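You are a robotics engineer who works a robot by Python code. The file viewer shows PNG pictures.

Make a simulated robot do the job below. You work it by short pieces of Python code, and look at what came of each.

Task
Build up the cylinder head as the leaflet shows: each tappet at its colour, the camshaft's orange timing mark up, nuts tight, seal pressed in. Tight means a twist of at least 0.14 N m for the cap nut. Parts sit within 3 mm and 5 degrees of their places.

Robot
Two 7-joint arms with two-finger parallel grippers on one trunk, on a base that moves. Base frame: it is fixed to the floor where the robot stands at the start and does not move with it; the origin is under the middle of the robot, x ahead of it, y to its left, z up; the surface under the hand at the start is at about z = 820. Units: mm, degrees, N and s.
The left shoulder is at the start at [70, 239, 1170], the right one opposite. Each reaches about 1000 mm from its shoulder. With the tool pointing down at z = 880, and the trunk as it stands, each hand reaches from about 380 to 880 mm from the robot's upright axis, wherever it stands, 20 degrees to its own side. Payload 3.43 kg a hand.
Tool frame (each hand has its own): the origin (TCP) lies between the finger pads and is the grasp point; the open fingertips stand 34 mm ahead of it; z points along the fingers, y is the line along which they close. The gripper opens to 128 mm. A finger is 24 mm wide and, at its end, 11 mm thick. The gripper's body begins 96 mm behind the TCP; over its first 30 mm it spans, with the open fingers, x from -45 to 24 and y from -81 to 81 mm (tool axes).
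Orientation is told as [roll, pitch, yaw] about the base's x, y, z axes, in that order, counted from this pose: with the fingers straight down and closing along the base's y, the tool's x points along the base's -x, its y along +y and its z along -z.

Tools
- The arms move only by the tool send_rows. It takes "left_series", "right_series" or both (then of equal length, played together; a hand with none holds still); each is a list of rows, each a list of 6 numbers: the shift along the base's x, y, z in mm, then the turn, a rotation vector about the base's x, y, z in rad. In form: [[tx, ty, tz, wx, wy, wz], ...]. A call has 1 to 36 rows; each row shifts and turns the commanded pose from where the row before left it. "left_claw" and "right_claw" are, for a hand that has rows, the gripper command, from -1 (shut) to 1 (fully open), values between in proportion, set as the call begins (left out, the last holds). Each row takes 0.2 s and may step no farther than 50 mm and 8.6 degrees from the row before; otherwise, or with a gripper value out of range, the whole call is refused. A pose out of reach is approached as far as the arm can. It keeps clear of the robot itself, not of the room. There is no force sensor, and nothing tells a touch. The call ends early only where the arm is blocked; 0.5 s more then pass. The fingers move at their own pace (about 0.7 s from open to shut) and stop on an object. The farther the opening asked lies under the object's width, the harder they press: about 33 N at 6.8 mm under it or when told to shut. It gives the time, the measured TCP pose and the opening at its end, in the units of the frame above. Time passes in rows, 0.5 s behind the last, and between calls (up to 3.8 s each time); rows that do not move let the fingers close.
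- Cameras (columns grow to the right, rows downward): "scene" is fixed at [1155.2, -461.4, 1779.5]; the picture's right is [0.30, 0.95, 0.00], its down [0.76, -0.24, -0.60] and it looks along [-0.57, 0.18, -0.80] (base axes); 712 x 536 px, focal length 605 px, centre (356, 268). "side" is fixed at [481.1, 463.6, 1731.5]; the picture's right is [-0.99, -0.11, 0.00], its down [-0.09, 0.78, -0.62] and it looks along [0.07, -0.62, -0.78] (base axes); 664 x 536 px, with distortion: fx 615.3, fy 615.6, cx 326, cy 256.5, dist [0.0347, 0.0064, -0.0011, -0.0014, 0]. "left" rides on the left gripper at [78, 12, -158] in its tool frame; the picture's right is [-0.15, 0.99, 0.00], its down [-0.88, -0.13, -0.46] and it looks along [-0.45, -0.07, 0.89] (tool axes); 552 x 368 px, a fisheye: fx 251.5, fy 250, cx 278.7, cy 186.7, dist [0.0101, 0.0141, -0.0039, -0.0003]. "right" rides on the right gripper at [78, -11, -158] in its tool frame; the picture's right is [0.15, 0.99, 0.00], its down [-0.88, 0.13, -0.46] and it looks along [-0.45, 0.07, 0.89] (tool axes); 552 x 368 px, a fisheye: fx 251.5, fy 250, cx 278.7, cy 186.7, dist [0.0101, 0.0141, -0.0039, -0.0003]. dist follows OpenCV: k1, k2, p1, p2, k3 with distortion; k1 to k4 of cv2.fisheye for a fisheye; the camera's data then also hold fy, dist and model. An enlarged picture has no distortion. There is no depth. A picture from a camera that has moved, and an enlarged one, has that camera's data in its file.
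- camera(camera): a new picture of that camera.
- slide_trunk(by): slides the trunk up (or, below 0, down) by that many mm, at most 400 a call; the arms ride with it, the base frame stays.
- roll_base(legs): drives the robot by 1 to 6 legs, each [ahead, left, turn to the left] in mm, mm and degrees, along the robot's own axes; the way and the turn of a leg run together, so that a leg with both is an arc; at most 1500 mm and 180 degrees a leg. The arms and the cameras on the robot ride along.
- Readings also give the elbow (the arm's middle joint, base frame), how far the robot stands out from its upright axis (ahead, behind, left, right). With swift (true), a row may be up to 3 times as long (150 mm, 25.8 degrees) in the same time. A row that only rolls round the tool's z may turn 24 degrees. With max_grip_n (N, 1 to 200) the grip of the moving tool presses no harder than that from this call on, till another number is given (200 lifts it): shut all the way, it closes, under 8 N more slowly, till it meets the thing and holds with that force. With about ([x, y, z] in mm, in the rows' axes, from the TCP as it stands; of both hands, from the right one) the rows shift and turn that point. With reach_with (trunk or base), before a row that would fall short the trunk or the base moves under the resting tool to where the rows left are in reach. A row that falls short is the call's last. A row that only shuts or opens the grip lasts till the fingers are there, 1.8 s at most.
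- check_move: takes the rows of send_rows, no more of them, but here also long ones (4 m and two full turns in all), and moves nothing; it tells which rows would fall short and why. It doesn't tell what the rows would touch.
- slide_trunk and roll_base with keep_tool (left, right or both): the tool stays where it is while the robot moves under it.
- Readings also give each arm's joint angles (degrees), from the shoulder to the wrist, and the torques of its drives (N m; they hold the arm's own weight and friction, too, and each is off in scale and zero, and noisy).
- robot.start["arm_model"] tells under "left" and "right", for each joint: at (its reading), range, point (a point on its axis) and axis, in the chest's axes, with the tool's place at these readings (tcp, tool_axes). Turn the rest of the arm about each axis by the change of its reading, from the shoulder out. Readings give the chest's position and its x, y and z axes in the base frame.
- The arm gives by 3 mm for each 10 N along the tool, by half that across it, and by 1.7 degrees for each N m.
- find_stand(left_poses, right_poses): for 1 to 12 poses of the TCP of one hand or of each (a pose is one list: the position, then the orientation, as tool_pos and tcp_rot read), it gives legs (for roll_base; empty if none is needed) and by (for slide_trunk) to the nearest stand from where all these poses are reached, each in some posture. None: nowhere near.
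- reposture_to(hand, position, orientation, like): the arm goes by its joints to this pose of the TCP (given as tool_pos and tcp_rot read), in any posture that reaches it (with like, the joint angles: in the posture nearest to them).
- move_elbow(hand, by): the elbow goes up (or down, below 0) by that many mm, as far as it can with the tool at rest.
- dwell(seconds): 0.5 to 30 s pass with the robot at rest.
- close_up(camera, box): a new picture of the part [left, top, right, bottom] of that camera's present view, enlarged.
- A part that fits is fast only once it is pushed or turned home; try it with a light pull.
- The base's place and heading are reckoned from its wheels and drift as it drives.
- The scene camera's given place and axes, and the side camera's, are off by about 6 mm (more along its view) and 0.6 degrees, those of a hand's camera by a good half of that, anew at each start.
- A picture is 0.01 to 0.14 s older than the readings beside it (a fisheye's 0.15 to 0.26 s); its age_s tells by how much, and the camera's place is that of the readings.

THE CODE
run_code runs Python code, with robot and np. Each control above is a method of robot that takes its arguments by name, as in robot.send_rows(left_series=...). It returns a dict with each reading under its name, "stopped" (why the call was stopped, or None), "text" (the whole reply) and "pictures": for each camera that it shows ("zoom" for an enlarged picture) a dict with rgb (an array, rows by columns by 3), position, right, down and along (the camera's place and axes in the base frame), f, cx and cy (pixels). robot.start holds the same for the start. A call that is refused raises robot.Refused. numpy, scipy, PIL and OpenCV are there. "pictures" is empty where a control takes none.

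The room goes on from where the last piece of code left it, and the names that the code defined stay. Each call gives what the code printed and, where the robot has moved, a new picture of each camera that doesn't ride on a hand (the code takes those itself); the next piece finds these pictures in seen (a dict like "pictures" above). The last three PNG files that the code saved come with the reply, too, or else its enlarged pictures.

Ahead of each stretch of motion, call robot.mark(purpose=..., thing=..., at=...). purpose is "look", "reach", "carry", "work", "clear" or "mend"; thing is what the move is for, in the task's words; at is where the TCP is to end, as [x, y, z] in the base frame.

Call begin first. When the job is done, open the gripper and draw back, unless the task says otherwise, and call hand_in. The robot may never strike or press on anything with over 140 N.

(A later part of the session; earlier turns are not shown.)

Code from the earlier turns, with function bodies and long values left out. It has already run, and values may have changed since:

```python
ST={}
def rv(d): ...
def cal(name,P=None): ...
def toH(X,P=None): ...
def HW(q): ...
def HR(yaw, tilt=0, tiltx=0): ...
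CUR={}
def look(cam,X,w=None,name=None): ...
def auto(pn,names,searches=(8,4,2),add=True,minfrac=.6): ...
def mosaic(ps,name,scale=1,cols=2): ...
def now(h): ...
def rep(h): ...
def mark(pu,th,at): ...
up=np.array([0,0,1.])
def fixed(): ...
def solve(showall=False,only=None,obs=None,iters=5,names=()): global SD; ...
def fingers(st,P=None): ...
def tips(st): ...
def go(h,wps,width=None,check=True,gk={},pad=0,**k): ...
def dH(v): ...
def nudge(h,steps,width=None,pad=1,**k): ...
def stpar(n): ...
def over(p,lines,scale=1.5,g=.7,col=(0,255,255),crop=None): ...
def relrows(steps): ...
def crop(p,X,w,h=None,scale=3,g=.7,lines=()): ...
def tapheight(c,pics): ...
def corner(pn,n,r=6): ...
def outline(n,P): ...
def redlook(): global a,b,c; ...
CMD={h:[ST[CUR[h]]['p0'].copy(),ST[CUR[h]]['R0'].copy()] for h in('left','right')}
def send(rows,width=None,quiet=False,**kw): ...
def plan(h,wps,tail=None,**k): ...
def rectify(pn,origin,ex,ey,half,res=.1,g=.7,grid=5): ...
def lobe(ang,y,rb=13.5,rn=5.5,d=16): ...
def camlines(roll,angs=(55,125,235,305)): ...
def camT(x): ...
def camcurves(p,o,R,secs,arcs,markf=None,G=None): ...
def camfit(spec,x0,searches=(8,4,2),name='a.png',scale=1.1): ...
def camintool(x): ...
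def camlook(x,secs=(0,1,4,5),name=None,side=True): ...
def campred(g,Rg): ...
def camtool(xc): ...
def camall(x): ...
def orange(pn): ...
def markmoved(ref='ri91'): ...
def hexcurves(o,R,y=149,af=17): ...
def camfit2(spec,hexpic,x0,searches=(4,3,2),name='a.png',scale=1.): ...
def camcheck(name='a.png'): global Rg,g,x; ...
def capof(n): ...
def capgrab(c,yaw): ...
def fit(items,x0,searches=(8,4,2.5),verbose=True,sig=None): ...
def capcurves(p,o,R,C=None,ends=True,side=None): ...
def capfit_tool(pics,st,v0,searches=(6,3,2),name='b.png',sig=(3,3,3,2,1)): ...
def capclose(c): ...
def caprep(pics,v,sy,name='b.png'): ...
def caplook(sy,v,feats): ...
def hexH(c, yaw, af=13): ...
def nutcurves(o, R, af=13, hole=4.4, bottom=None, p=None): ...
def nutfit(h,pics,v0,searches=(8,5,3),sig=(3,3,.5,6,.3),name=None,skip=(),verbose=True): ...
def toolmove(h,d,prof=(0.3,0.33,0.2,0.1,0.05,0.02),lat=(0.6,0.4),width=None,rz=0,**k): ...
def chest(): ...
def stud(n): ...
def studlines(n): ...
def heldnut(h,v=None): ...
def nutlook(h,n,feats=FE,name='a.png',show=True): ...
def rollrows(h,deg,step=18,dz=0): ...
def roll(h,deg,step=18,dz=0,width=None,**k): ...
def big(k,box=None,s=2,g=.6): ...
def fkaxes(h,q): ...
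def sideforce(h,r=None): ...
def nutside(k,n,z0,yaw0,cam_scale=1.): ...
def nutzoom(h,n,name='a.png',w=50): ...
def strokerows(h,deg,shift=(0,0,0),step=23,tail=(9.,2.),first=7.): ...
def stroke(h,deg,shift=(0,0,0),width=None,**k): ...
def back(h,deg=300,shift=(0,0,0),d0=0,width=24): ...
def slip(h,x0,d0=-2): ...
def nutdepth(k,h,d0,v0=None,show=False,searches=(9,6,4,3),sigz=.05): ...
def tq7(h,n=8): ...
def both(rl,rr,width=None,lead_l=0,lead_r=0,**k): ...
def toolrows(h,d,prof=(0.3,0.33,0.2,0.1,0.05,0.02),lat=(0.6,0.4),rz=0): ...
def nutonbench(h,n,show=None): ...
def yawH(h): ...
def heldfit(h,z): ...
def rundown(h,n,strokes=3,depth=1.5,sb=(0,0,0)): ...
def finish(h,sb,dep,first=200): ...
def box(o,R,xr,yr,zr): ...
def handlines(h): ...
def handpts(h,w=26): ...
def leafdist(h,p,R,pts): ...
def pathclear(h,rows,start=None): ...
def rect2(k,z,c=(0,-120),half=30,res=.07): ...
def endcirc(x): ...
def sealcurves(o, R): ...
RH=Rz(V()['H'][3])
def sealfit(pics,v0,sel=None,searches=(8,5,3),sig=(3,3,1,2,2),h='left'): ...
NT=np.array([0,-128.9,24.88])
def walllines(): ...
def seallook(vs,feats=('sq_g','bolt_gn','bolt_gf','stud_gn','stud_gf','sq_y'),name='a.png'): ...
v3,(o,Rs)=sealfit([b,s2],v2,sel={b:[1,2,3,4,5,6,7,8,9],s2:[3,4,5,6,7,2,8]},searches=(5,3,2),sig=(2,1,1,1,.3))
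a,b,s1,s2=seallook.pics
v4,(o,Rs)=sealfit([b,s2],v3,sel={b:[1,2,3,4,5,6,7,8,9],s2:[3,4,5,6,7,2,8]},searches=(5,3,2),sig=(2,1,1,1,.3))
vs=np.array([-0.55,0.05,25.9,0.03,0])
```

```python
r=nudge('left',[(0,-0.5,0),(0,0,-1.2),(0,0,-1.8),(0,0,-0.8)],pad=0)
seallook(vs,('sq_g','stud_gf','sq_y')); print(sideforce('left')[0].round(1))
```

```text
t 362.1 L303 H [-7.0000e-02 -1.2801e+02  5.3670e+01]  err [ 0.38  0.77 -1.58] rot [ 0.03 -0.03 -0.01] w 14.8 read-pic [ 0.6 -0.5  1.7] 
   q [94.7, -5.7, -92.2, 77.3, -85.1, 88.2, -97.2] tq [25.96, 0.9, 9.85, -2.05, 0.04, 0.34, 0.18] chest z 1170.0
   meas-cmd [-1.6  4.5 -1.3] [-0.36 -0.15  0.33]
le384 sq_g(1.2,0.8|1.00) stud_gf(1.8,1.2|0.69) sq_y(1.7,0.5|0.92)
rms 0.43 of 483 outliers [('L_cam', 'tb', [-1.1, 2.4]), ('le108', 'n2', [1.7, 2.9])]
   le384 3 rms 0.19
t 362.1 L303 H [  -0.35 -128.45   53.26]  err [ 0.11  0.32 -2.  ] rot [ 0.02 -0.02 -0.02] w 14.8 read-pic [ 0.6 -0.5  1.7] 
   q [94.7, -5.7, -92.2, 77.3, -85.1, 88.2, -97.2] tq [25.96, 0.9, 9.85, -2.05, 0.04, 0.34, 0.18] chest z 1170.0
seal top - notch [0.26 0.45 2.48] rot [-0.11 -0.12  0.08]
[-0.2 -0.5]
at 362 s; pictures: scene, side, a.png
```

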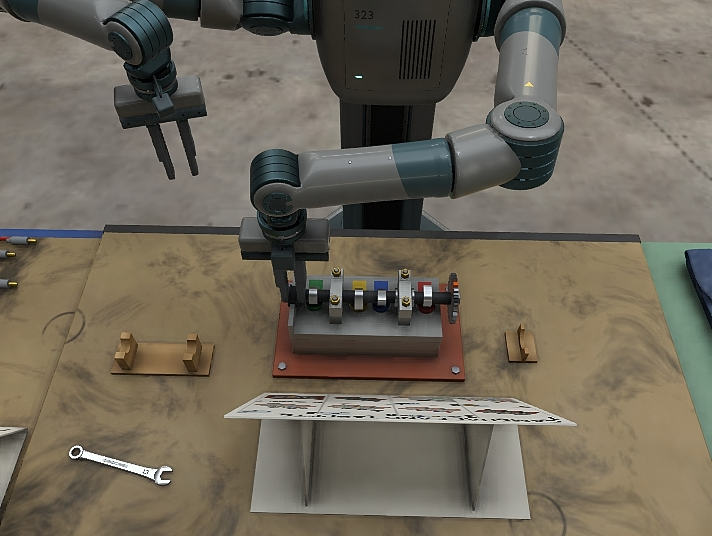

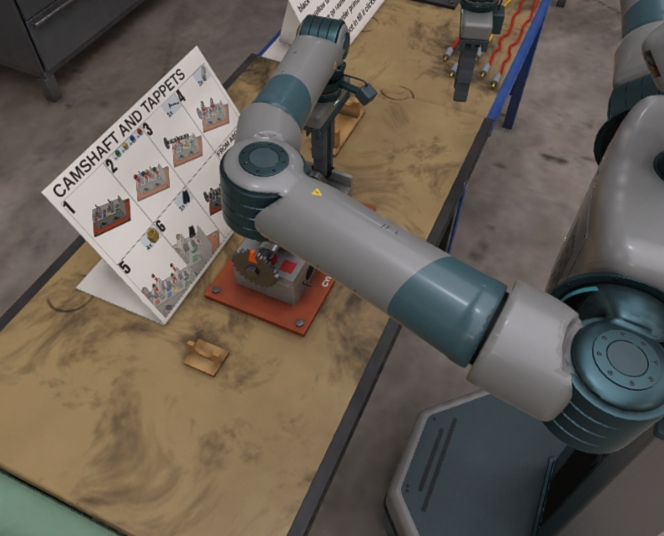

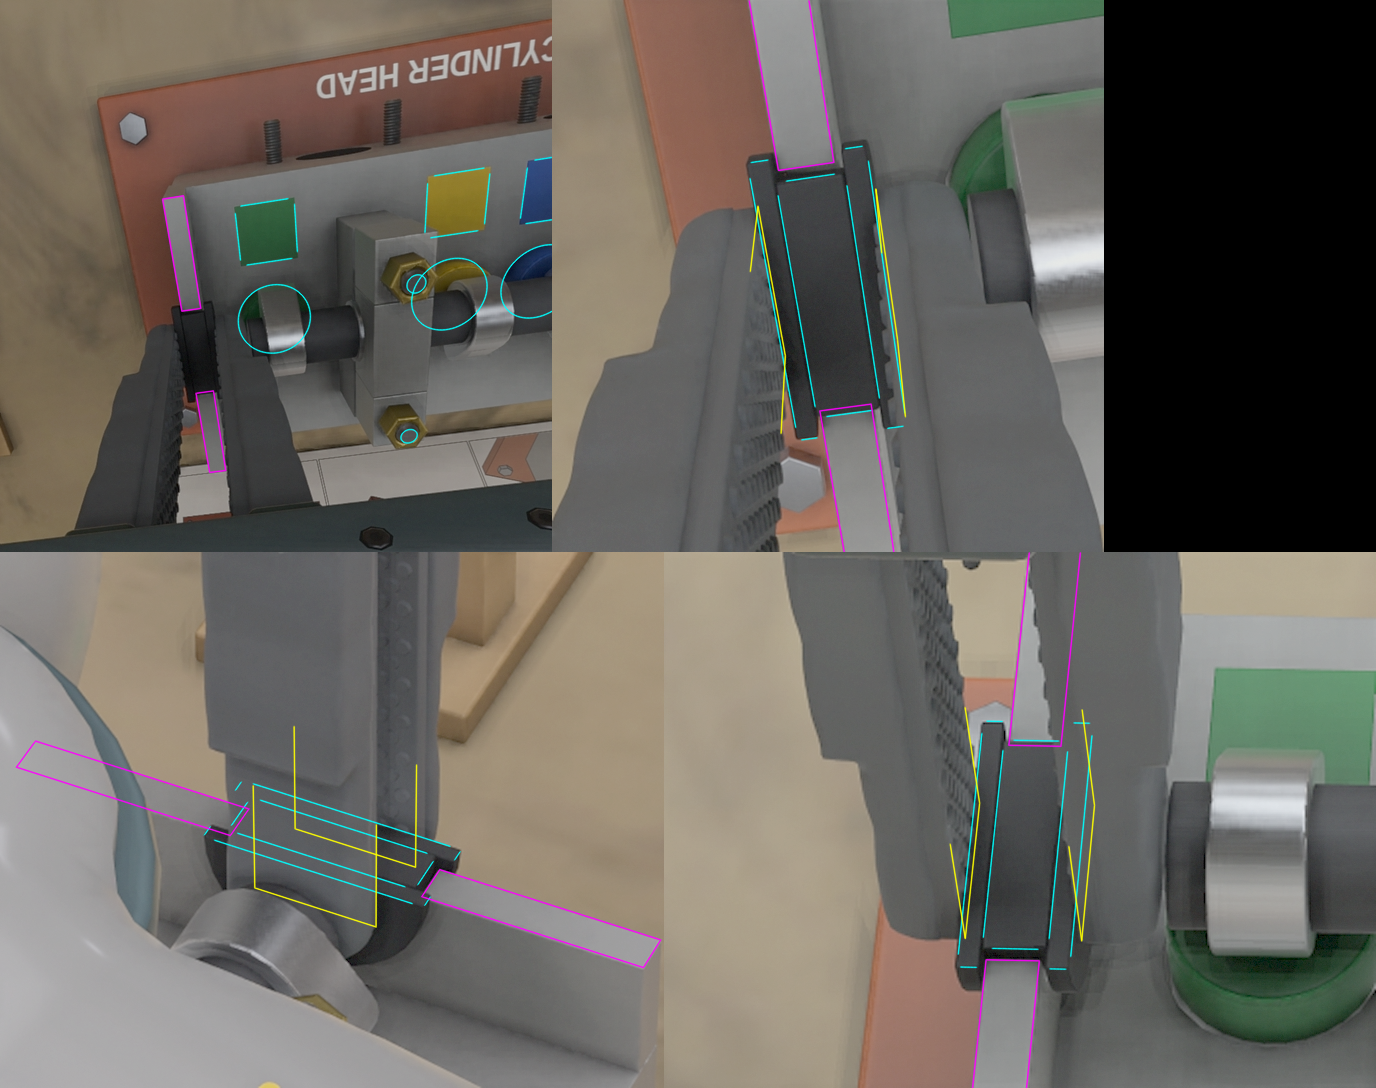

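```python
mark('work','seal',now('left')[0]-up*2.5)
r=nudge('left',[(0,-0.2,-1.8),(0,0,-2.4),(0,0,-3.0),(0,0,-3.0),(0,0,-2.6),(0,0,-1.7)],pad=2)
seallook(vs,('sq_g','stud_gf','sq_y')); print(sideforce('left')[0].round(1))
a,b,s1,s2=seallook.pics; v2,(o,Rs)=sealfit([b,s2],vs,sel={b:[1,2,3,4,5,6,7,8,9],s2:[3,4,5,6,7,2,8]},searches=(5,3,2),sig=(2,1,1,1,.3)); print((toH(o)-NT).round(2))
```

```text
t 363.8 L305 H [  -0.8  -128.65   50.41]  err [-0.46  0.   11.65] rot [-0.06 -0.07  0.02] w 14.8 read-pic [-1.8 -0.8  1.1] 
   q [94.3, -5.9, -92.4, 76.6, -85.5, 87.9, -97.6] tq [15.2, 0.09, 0.2, -1.66, -0.54, -0.6, 0.09] chest z 1170.4
   meas-cmd [-2.3  4.1 10. ] [-0.44 -0.21  0.34]
le388 sq_g(0.2,-0.6|1.00) stud_gf(0.3,-0.4|0.64) sq_y(0.5,-0.8|0.92)
rms 0.43 of 486 outliers [('L_cam', 'tb', [-1.1, 2.4]), ('le108', 'n2', [1.7, 2.9])]
   le388 3 rms 0.12
t 363.8 L305 H [  -0.58 -128.74   50.36]  err [-0.24 -0.08 11.61] rot [-0.07 -0.08  0.02] w 14.8 read-pic [-1.8 -0.8  1.1] 
   q [94.3, -5.9, -92.4, 76.6, -85.5, 87.9, -97.6] tq [15.2, 0.09, 0.2, -1.66, -0.54, -0.6, 0.09] chest z 1170.4
seal top - notch [ 0.05  0.13 -0.42] rot [-0.18 -0.19  0.1 ]
[-2.8  2.7]
  fit [-0.52, 0.22, 25.19, 0.01, -0.15] n 178 med 0.43
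[0.02 0.31 0.29]
at 364 s; pictures: scene, side, a.png
```

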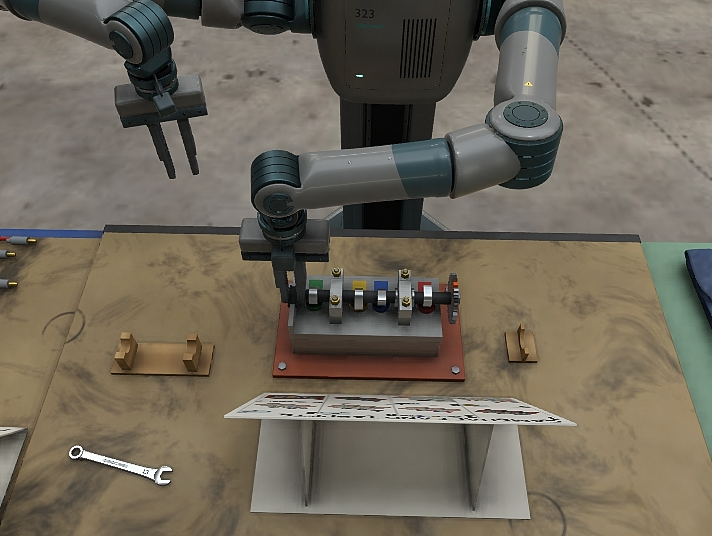

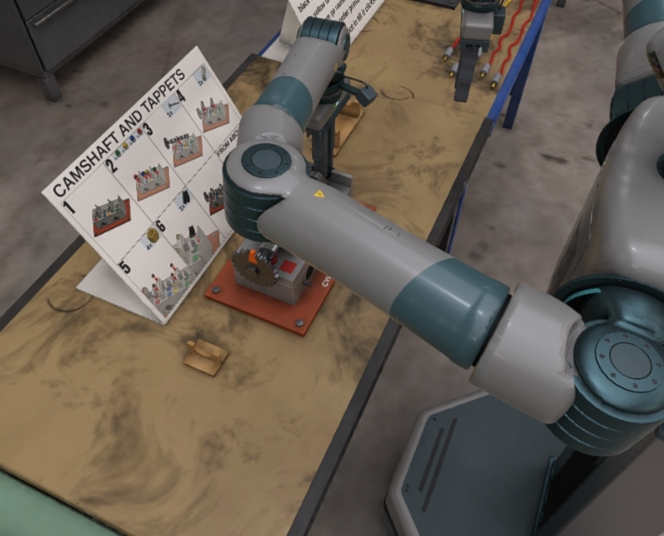

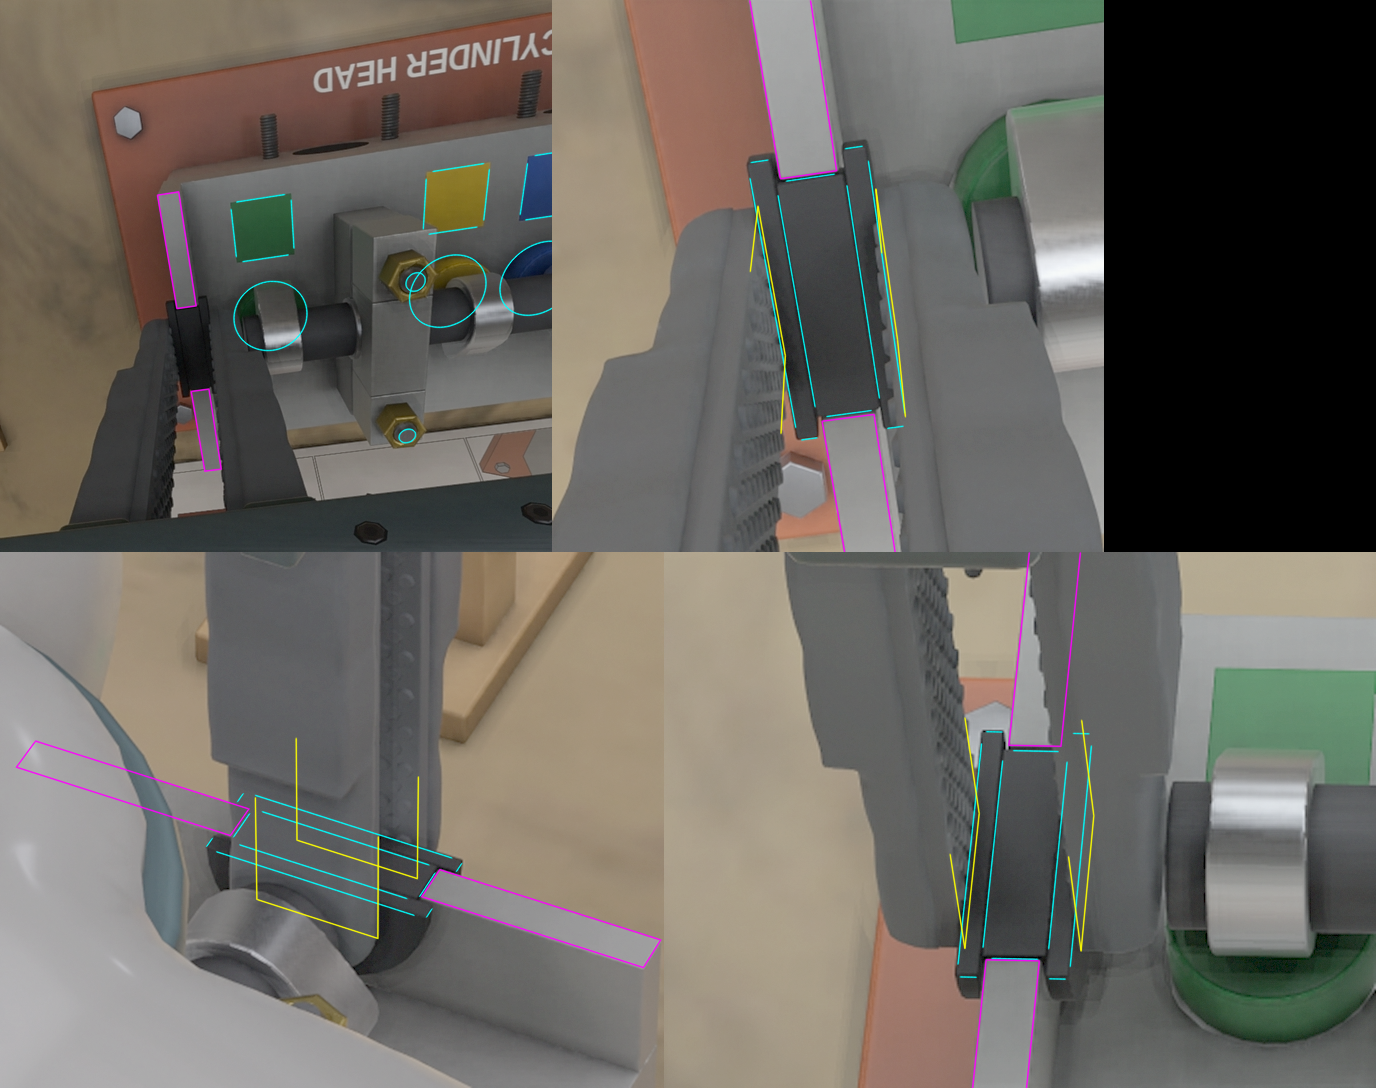

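```python
dz=ST['L295']['cmd'][0][2]-0.8-CMD['left'][0][2]; print(dz); assert 12<dz<15
r=nudge('left',[(0,0,3.0),(0,0,4.2),(0,0,dz-10.2),(0,0,1.9),(0,0,1.1)],pad=1)
seallook(vs,('sq_g','stud_gf','sq_y')); print(sideforce('left')[0].round(1))
a,b,s1,s2=seallook.pics; v3,(o,Rs)=sealfit([b,s2],v2,sel={b:[1,2,3,4,5,6,7,8,9],s2:[3,4,5,6,7,2,8]},searches=(5,3,2),sig=(2,1,1,1,.3)); print((toH(o)-NT).round(2))
```

```text
13.699999999999932
t 365.1 L307 H [  -0.76 -128.67   50.48]  err [ -0.17   0.07 -13.58] rot [0.1  0.08 0.01] w 14.8 read-pic [-1.9 -0.8  1.2] 
   q [94.9, -5.7, -93.2, 77.5, -84.9, 87.2, -96.9] tq [27.75, -0.08, 11.96, -1.67, 0.52, -0.02, 0.04] chest z 1172.0
   meas-cmd [-2.3  4.1 -3.6] [-0.35 -0.14  0.35]
le392 sq_g(0.3,-0.5|1.00) stud_gf(0.3,-0.4|0.81) sq_y(0.6,-0.7|0.91)
rms 0.43 of 489 outliers [('L_cam', 'tb', [-1.1, 2.4]), ('le108', 'n2', [1.7, 2.9])]
   le392 3 rms 0.13
t 365.1 L307 H [  -0.56 -128.78   50.42]  err [  0.02  -0.04 -13.63] rot [0.09 0.07 0.01] w 14.8 read-pic [-1.9 -0.8  1.2] 
   q [94.9, -5.7, -93.2, 77.5, -84.9, 87.2, -96.9] tq [27.75, -0.08, 11.96, -1.67, 0.52, -0.02, 0.04] chest z 1172.0
seal top - notch [ 0.05  0.13 -0.36] rot [-0.09 -0.12  0.11]
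[1.5 1.1]
  fit [-0.54, 0.23, 25.23, 0.0, -0.28] n 177 med 0.31
[0.04 0.31 0.31]
at 365 s; pictures: scene, side, a.png
```

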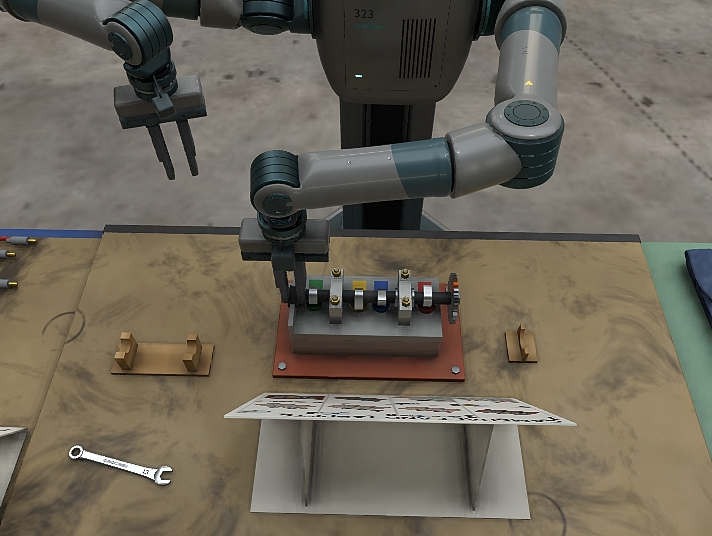

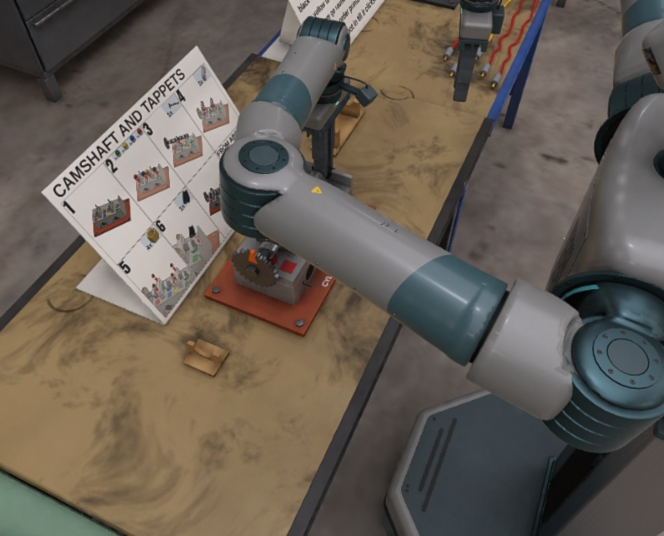

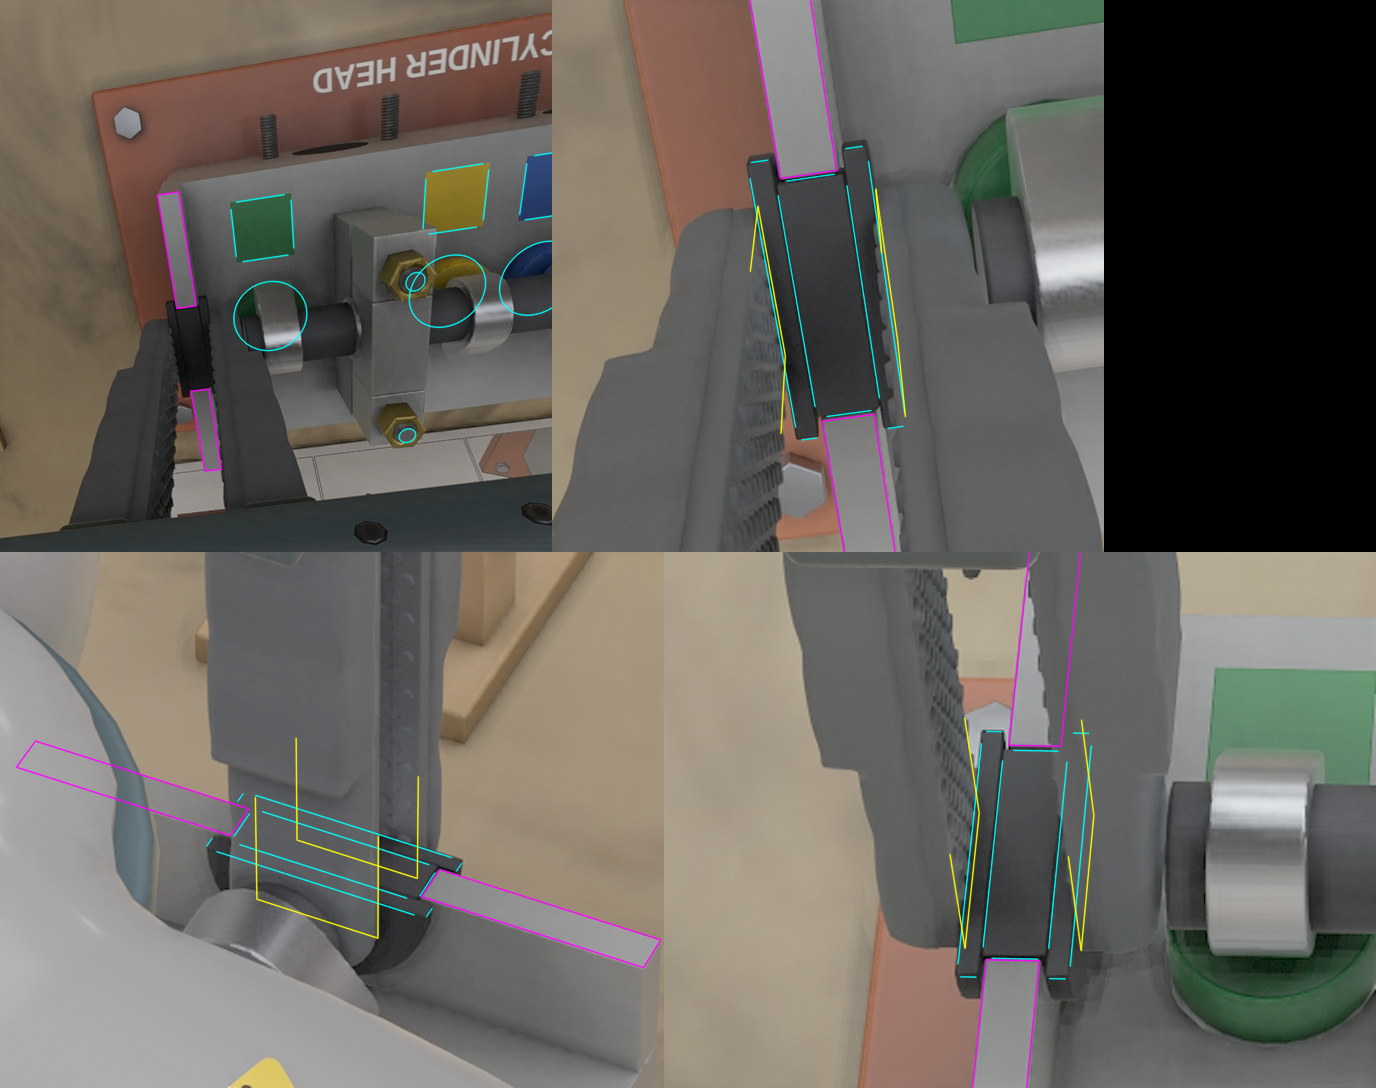

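```python
mark('clear','seal',now('left')[0]+up*90)
send({'left':[[0.]*6]},{'left':18.5})
fixed(); p,R=now('left'); b=look('left',p+R@[0,0,30],80); s2=look('scene',HW(NT+[0,5,5]),50)
mosaic([over(cal(k),sealcurves(HW(NT),RH),1.3,.5) for k in(b,s2)],'a.png',cols=2); print(sideforce('left')[0].round(1))
```

```text
t 366.2 L309 H [  -1.28 -129.53   52.53]  err [ -0.7   -0.8  -11.51] rot [ 0.2   0.07 -0.  ] w 18.9 read-pic [-0.9  0.1 -0.3] 
   q [95.0, -5.9, -93.1, 77.3, -84.7, 87.4, -97.0] tq [25.35, 2.27, 9.77, -0.66, 0.1, 0.16, 0.13] chest z 1171.8
   meas-cmd [-2.8  3.2 -1.6] [-0.25 -0.15  0.34]
[-0.   0.2]
at 366 s; pictures: scene, side, a.png
```

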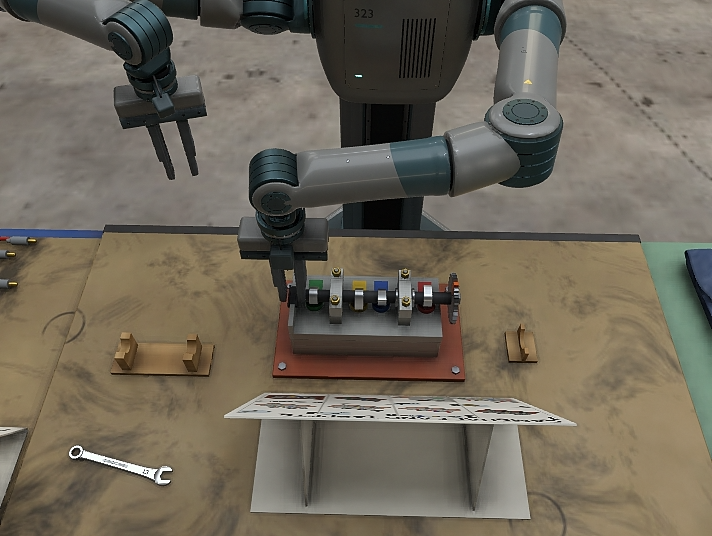

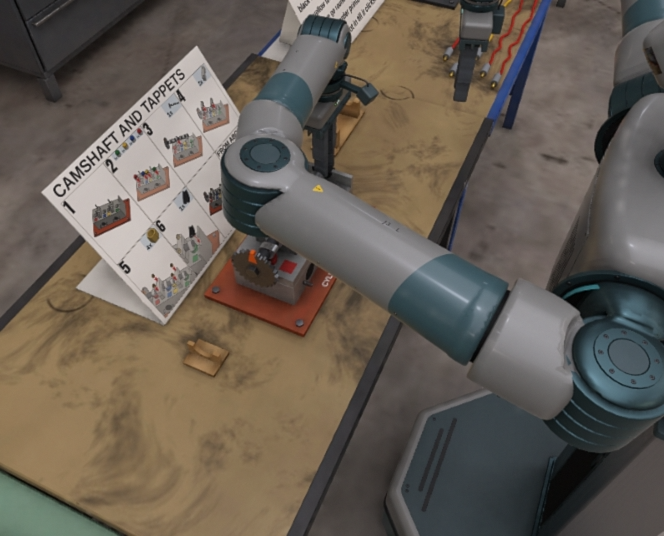

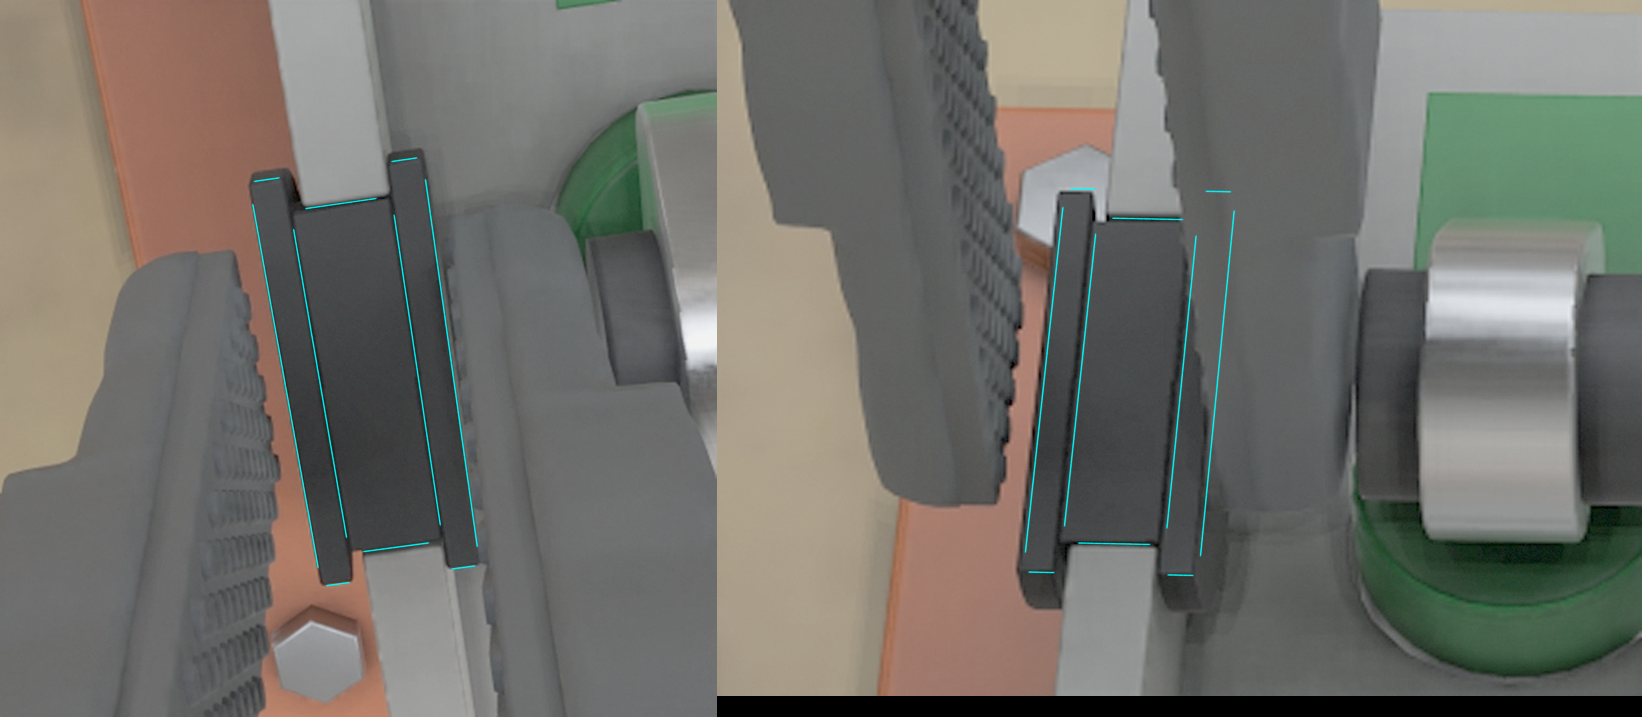

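```python
def sealH(pics,sel,x0=(0,0,0,0,0,0),sig=(1,1,1,1,1,.5),searches=(6,4,2.5)):
    def pose_(x): return HW(NT+x[:3]),RH@rv(x[3:6])
    def f(x,k): return [l for i,l in enumerate(sealcurves(*pose_(x))) if i in sel[k]]
    its=[(cal(k),lambda x,k=k:f(x,k)) for k in pics]; x=fit(its,x0,searches,sig=sig); sealH.ims=[over(p,g(x),1.,.5) for p,g in its]; return x
now_sc=look('scene',HW(NT+[0,0,8]),60); now_si=look('side',HW(NT+[0,0,8]),60); old=seallook.pics
ims=[]
for k in(old[3],now_sc): ims.append(rectify(k,HW(NT),dH([0,1,0]),dH([1,0,0]),27,.07,.5,0))
for k in(old[2],now_si): ims.append(rectify(k,HW(NT+[0,7.85,0]),dH([-1,0,0]),dH([0,0,-1]),27,.07,.5,0))
mosaic(ims,'a.png',cols=2)
for k in(old[3],now_sc): x=sealH([k],{k:[4,5,6,7,8,9,2]},sig=(1,1,.05,.1,.1,1))
```

```text
fit [-0.27, 0.11, 0.0, -0.0, 0.01, 0.48] n 81 med 0.7
  fit [0.02, -0.63, 0.0, 0.0, -0.0, 0.05] n 82 med 0.76
at 366 s; pictures: a.png
```

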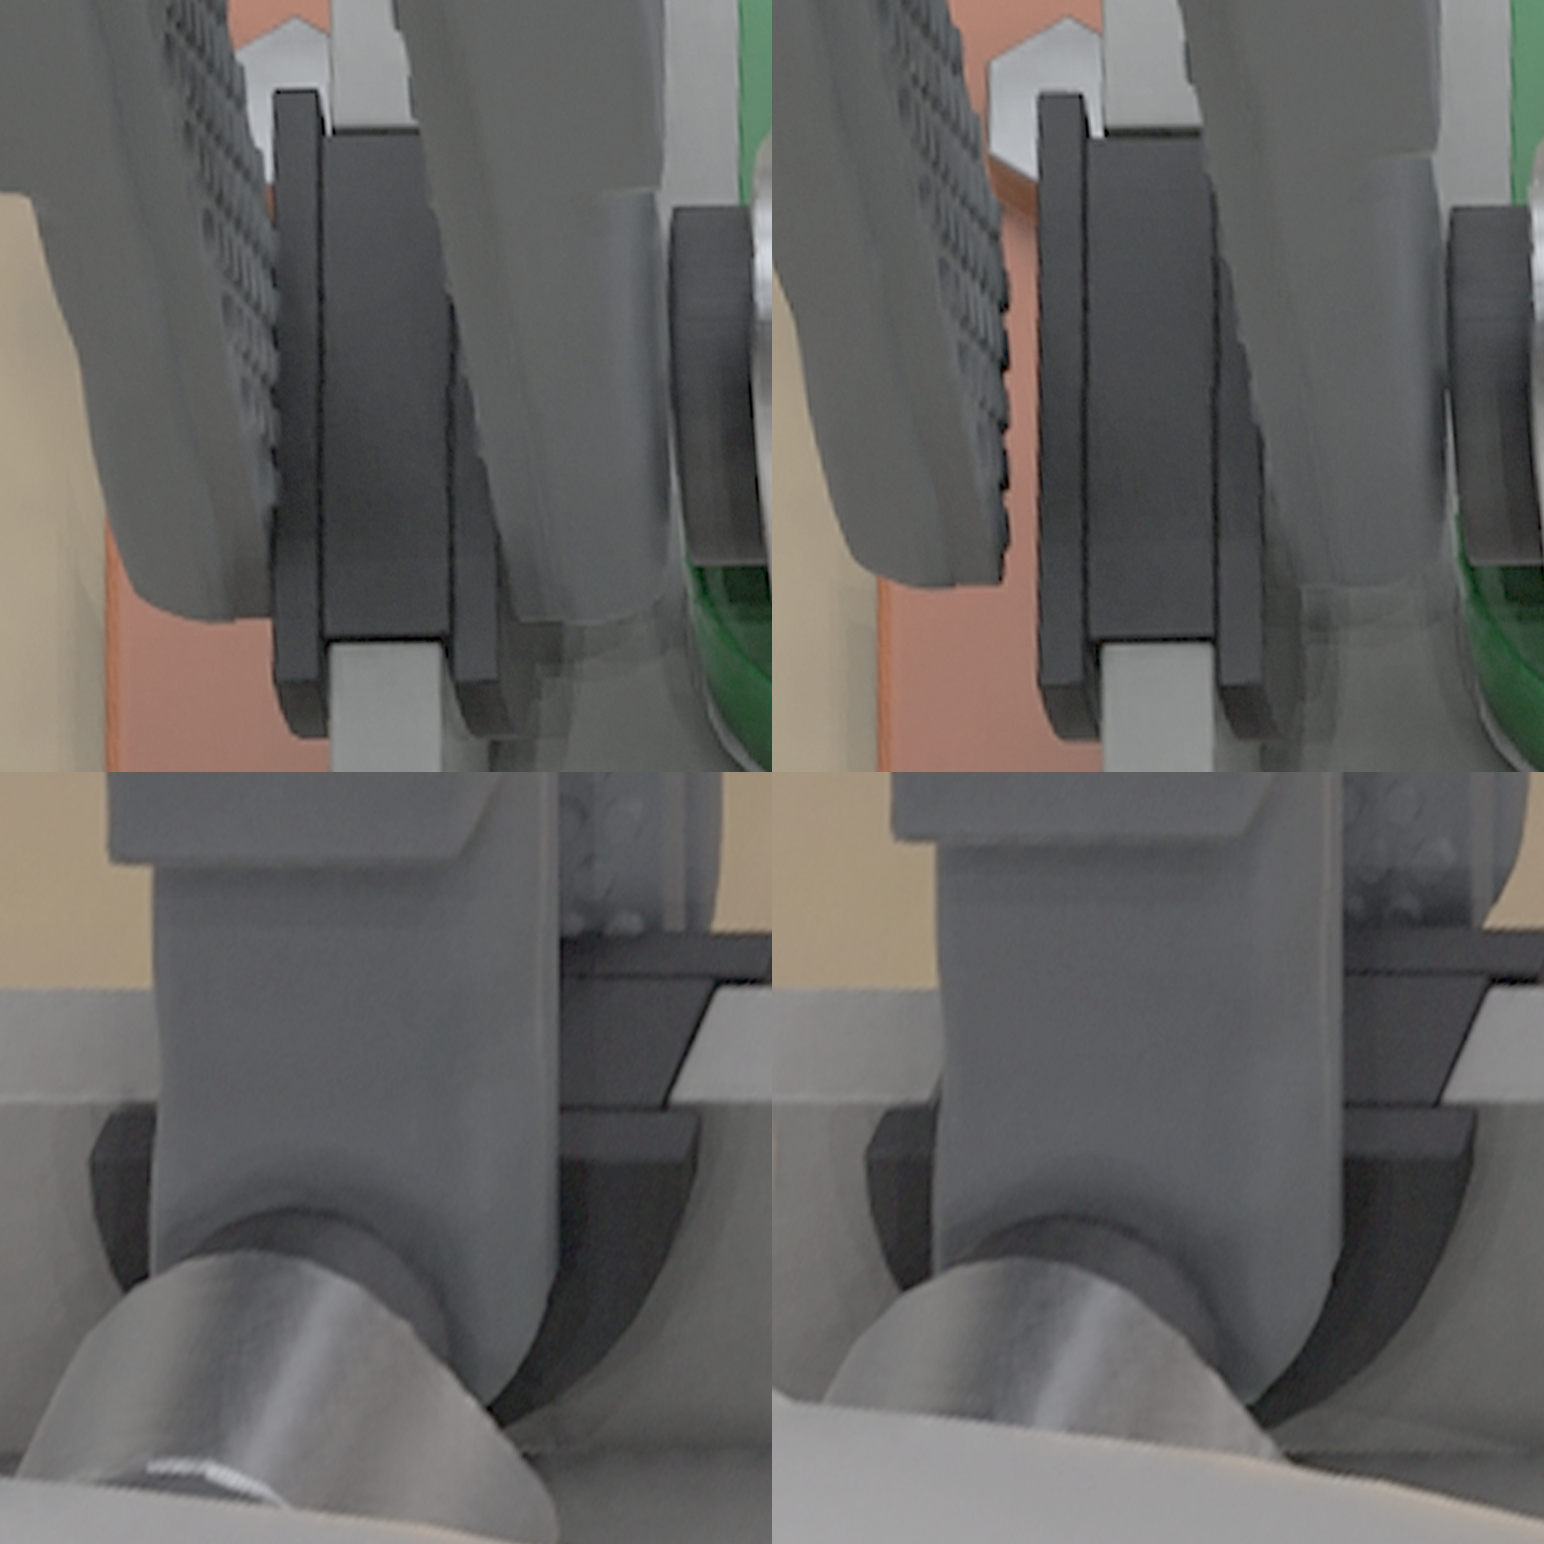

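```python
q=toH(now('left')[0]); G=np.array([23.4,-129.6,24.6+22.5]); print(q)
mark('mend','seal',HW(G))
nudge('left',[(0,0.25,2.0),(0,0,6.0),(0,0,9.0),(0,0,4.0)],pad=0)
q=toH(now('left')[0])
r=go('left',[(HW([G[0],G[1],q[2]+2]),HR(0),10),(HW(G+[0,0,17]),HR(0))],width=22,v=14,tail=(2,.7))
fixed(); a=look('left',HW(NT+[-15,25,0]),220); auto(a,['sq_g','stud_gf','sq_y','stud_gn'],(8,4,2),minfrac=.55); solve(names=(a,)); rep('left')
b=look('left',HW(NT+[8,0,0]),90); s2=look('scene',HW(NT+[8,0,8]),60); s1=look('side',HW(NT+[8,0,8]),60)
x=sealH([b],{b:list(range(10))},(0,-.6,-.3,0,0,0),sig=(.5,1,.2,.1,1,1))
mosaic([over(cal(k),sealcurves(HW(NT+x[:3]),RH@rv(x[3:]))+fingers(CUR['left']),1.,.5) for k in(b,s1,s2)],'a.png',cols=3)
```

```text
[  -1.28407021 -129.53284608   52.53471137]
t 367.5 L311 H [   0.3  -129.36   72.77]  err [ 1.58 -0.07 -0.76] rot [-0.03  0.07 -0.08] w 18.9 read-pic [ 0.5  0.4 -0.8] 
   q [96.5, -5.8, -91.9, 76.9, -83.5, 88.8, -97.4] tq [26.18, 1.89, 10.71, -1.28, 0.26, 0.29, 0.1] chest z 1171.8
   meas-cmd [-1.2  3.1 -2.4] [-0.27 -0.08  0.26]
t 369.0 L313 H [  22.89 -129.22   65.26]  err [-0.51  0.38  1.16] rot [ 0.04 -0.03  0.09] w 21.6 read-pic [-0.6  0.6  2.2] 
   q [95.6, -6.8, -92.4, 71.7, -84.0, 88.7, -101.7] tq [26.14, 1.94, 9.44, -1.27, 0.12, 0.03, 0.13] chest z 1171.8
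   meas-cmd [-1.7  3.5 -1.2] [-0.23 -0.11  0.34]
le400 sq_g(1.5,-0.1|1.00) stud_gf(1.1,-0.7|0.69) sq_y(0.8,0.1|0.89) stud_gn(2.9,1.5|0.36)!
rms 0.43 of 492 outliers [('L_cam', 'tb', [-1.1, 2.4]), ('le108', 'n2', [1.7, 2.9])]
   le400 3 rms 0.33
t 369.0 L313 H [  22.89 -129.75   65.6 ]  err [-0.53 -0.15  1.5 ] rot [ 0.04 -0.01  0.11] w 21.6 read-pic [-0.6  0.6  2.2] 
   q [95.6, -6.8, -92.4, 71.7, -84.0, 88.7, -101.7] tq [26.14, 1.94, 9.44, -1.27, 0.12, 0.03, 0.13] chest z 1171.8
  fit [-0.3, -0.09, -0.26, -0.0, -0.62, -0.05] n 132 med 0.32
at 369 s; pictures: scene, side, a.png
```

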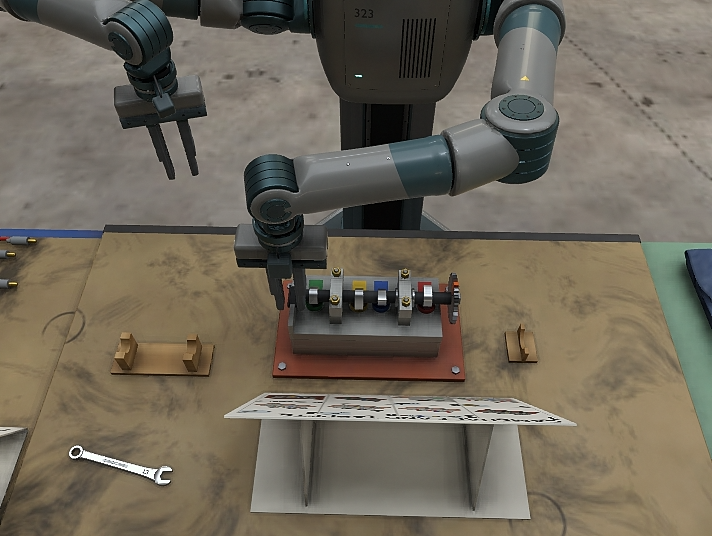

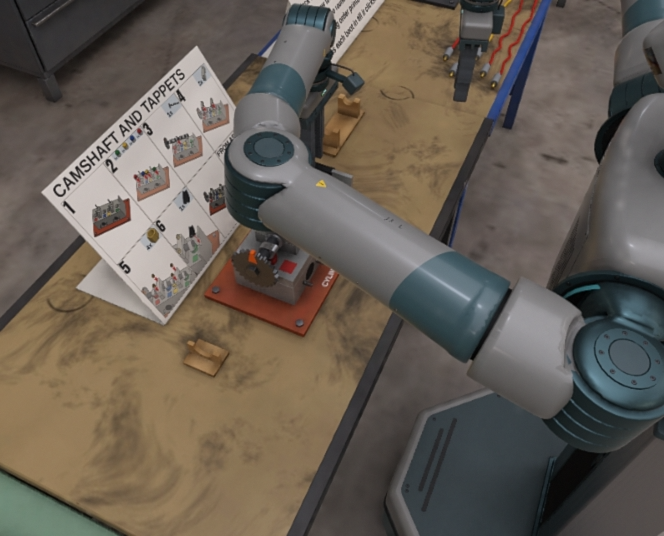

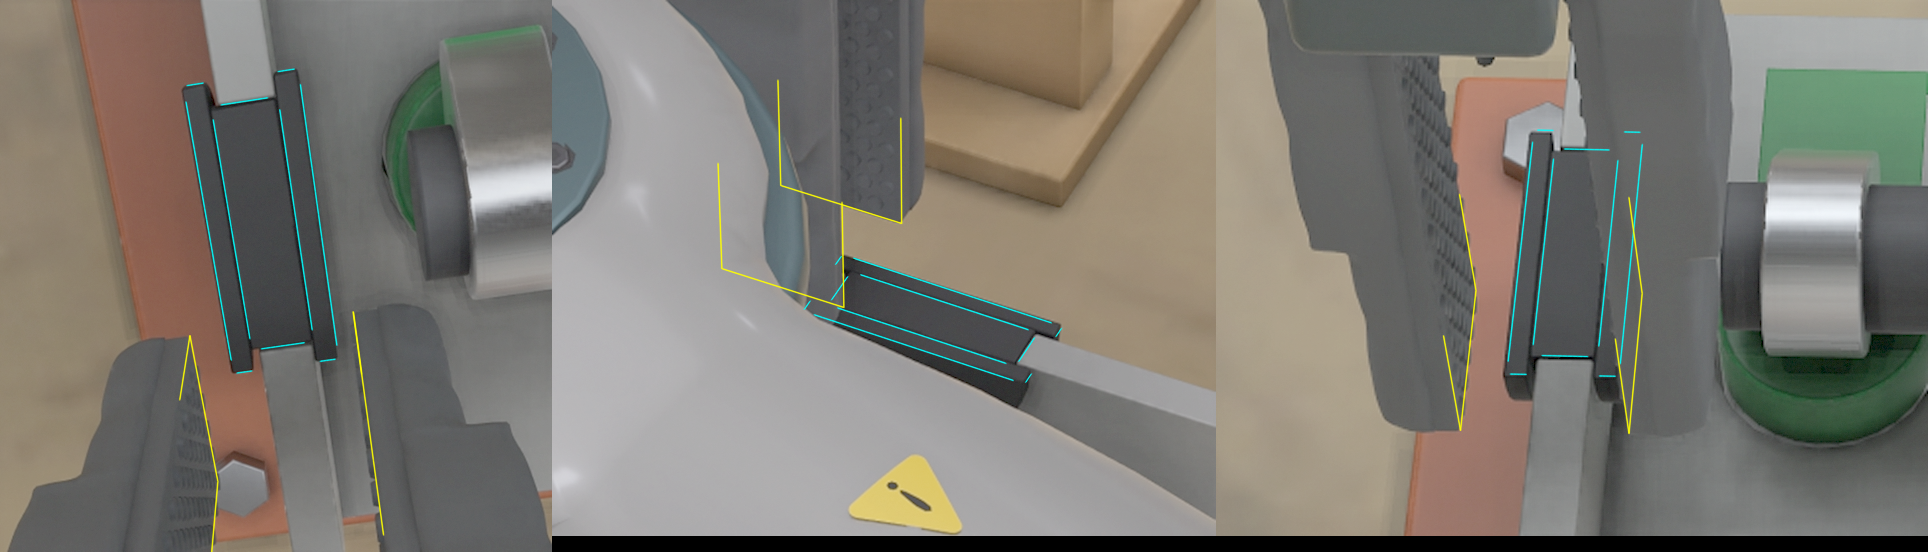

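```python
ims=[]
for k in(old[3],now_sc,s2):
    ims.append(rectify(k,HW(NT+[0,0,0]),dH([0,1,0]),dH([1,0,0]),26,.05,.5,0)[:,250:900]); x=sealH([k],{k:[4,5,6,7,8,9]},sig=(1,1,.05,.1,.1,.1))
mosaic(ims,'a.png',cols=3)
```

```text
fit [0.09, -0.15, 0.0, -0.0, 0.01, -0.01] n 75 med 1.15
  fit [0.36, -0.63, -0.0, -0.0, -0.01, -0.0] n 76 med 0.43
  fit [0.38, -0.64, -0.0, 0.0, -0.02, -0.0] n 73 med 0.48
at 369 s; pictures: a.png
```

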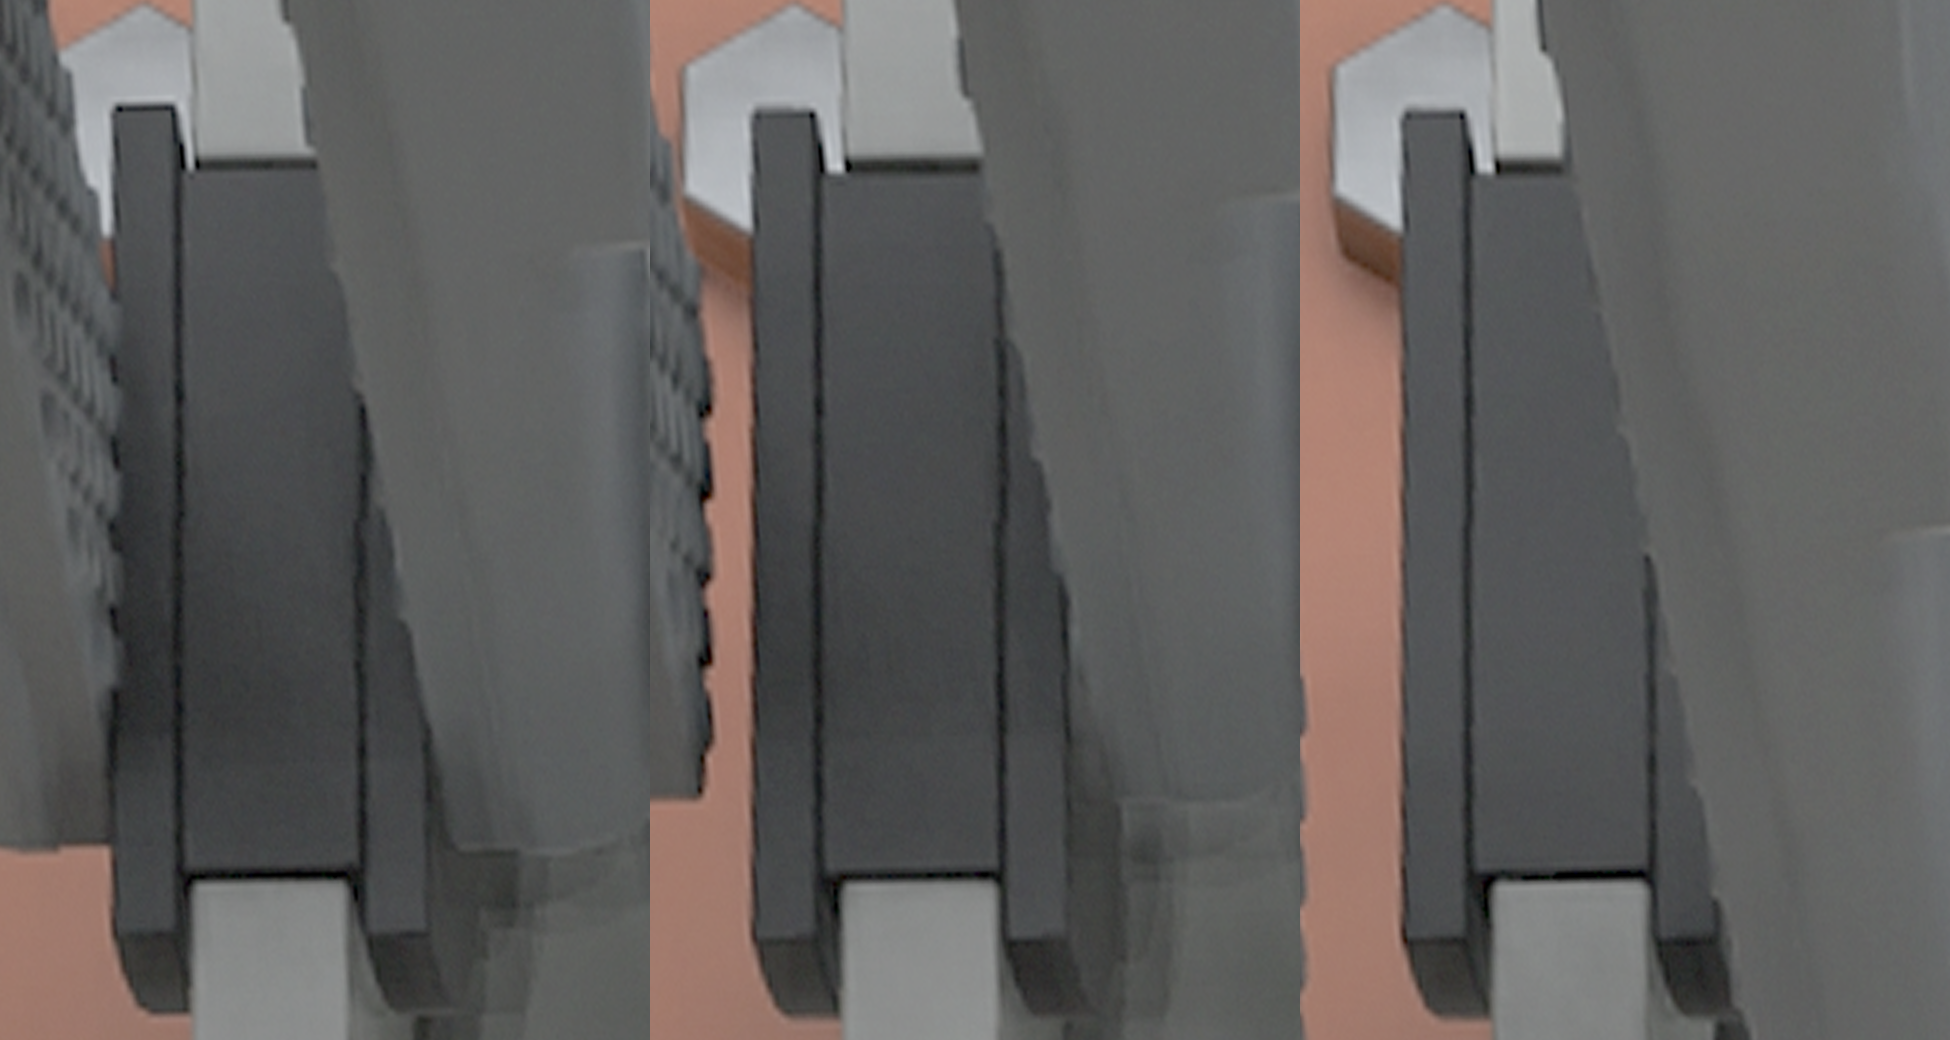

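```python
r=nudge('left',[(0.45,0.1,-3.0),(0,0,-5.5),(0,0,-5.0),(0,0,-3.0),(0,0,-1.2),(0,0,-0.4)],pad=0)
def seallook2(x0,name='a.png',show=True):
    fixed(); a=look('left',HW(NT+[-15,25,0]),220); auto(a,['sq_g','stud_gf','sq_y'],(8,4,2),minfrac=.55); solve(names=(a,)); rep('left')
    c=NT+[4,0,x0[2]]; b=look('left',HW(c),90); s2=look('scene',HW(NT+[8,0,8]),60); s1=look('side',HW(NT+[0,0,8]),60)
    x=sealH([b,s2,s1],{b:[0,1,2,3,4,5,6,7,8,9],s2:[4,5,6,7,8,9],s1:[3,7,9,4]},x0,sig=(1.5,1,2,.5,3,1))
    p,R=now('left'); seallook2.v=R.T@(HW(NT+x[:3])-p); print('   seal in tool',seallook2.v.round(2),'side force',sideforce('left')[0].round(1))
    if show: mosaic([over(cal(k),sealcurves(HW(NT+x[:3]),RH@rv(x[3:]))+fingers(CUR['left'])+walllines(),1.,.5) for k in(b,s1,s2)],name,cols=3)
    seallook2.pics=(b,s1,s2); return x
x=seallook2((0,-.5,-.3,0,0,0))
```

```text
t 370.5 L315 H [  23.41 -128.75   47.47]  err [ 0.07  0.9  -0.02] rot [-0.    0.02  0.06] w 21.6 read-pic [-1.4 -1.   1. ] 
   q [94.2, -6.7, -93.3, 72.0, -85.1, 87.5, -101.5] tq [26.59, 1.29, 9.42, -1.89, 0.26, 0.22, 0.09] chest z 1171.8
   meas-cmd [-1.7  3.9 -0.9] [-0.24 -0.07  0.42]
le404 sq_g(-0.6,0.9|1.00) stud_gf(-0.1,1.5|0.67) sq_y(-0.0,0.6|0.84)
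rms 0.43 of 495 outliers [('L_cam', 'tb', [-1.1, 2.4]), ('le108', 'n2', [1.7, 2.9])]
   le404 3 rms 0.26
t 370.5 L315 H [  23.15 -128.53   47.03]  err [-0.18  1.13 -0.48] rot [-0.01  0.01  0.04] w 21.6 read-pic [-1.4 -1.   1. ] 
   q [94.2, -6.7, -93.3, 72.0, -85.1, 87.5, -101.5] tq [26.59, 1.29, 9.42, -1.89, 0.26, 0.22, 0.09] chest z 1171.8
  fit [-0.18, -0.5, -0.33, -0.01, -0.36, -0.14] n 244 med 0.85
   seal in tool [23.33 -0.83 22.48] side force [0.6 0.1]
at 371 s; pictures: scene, side, a.png
```

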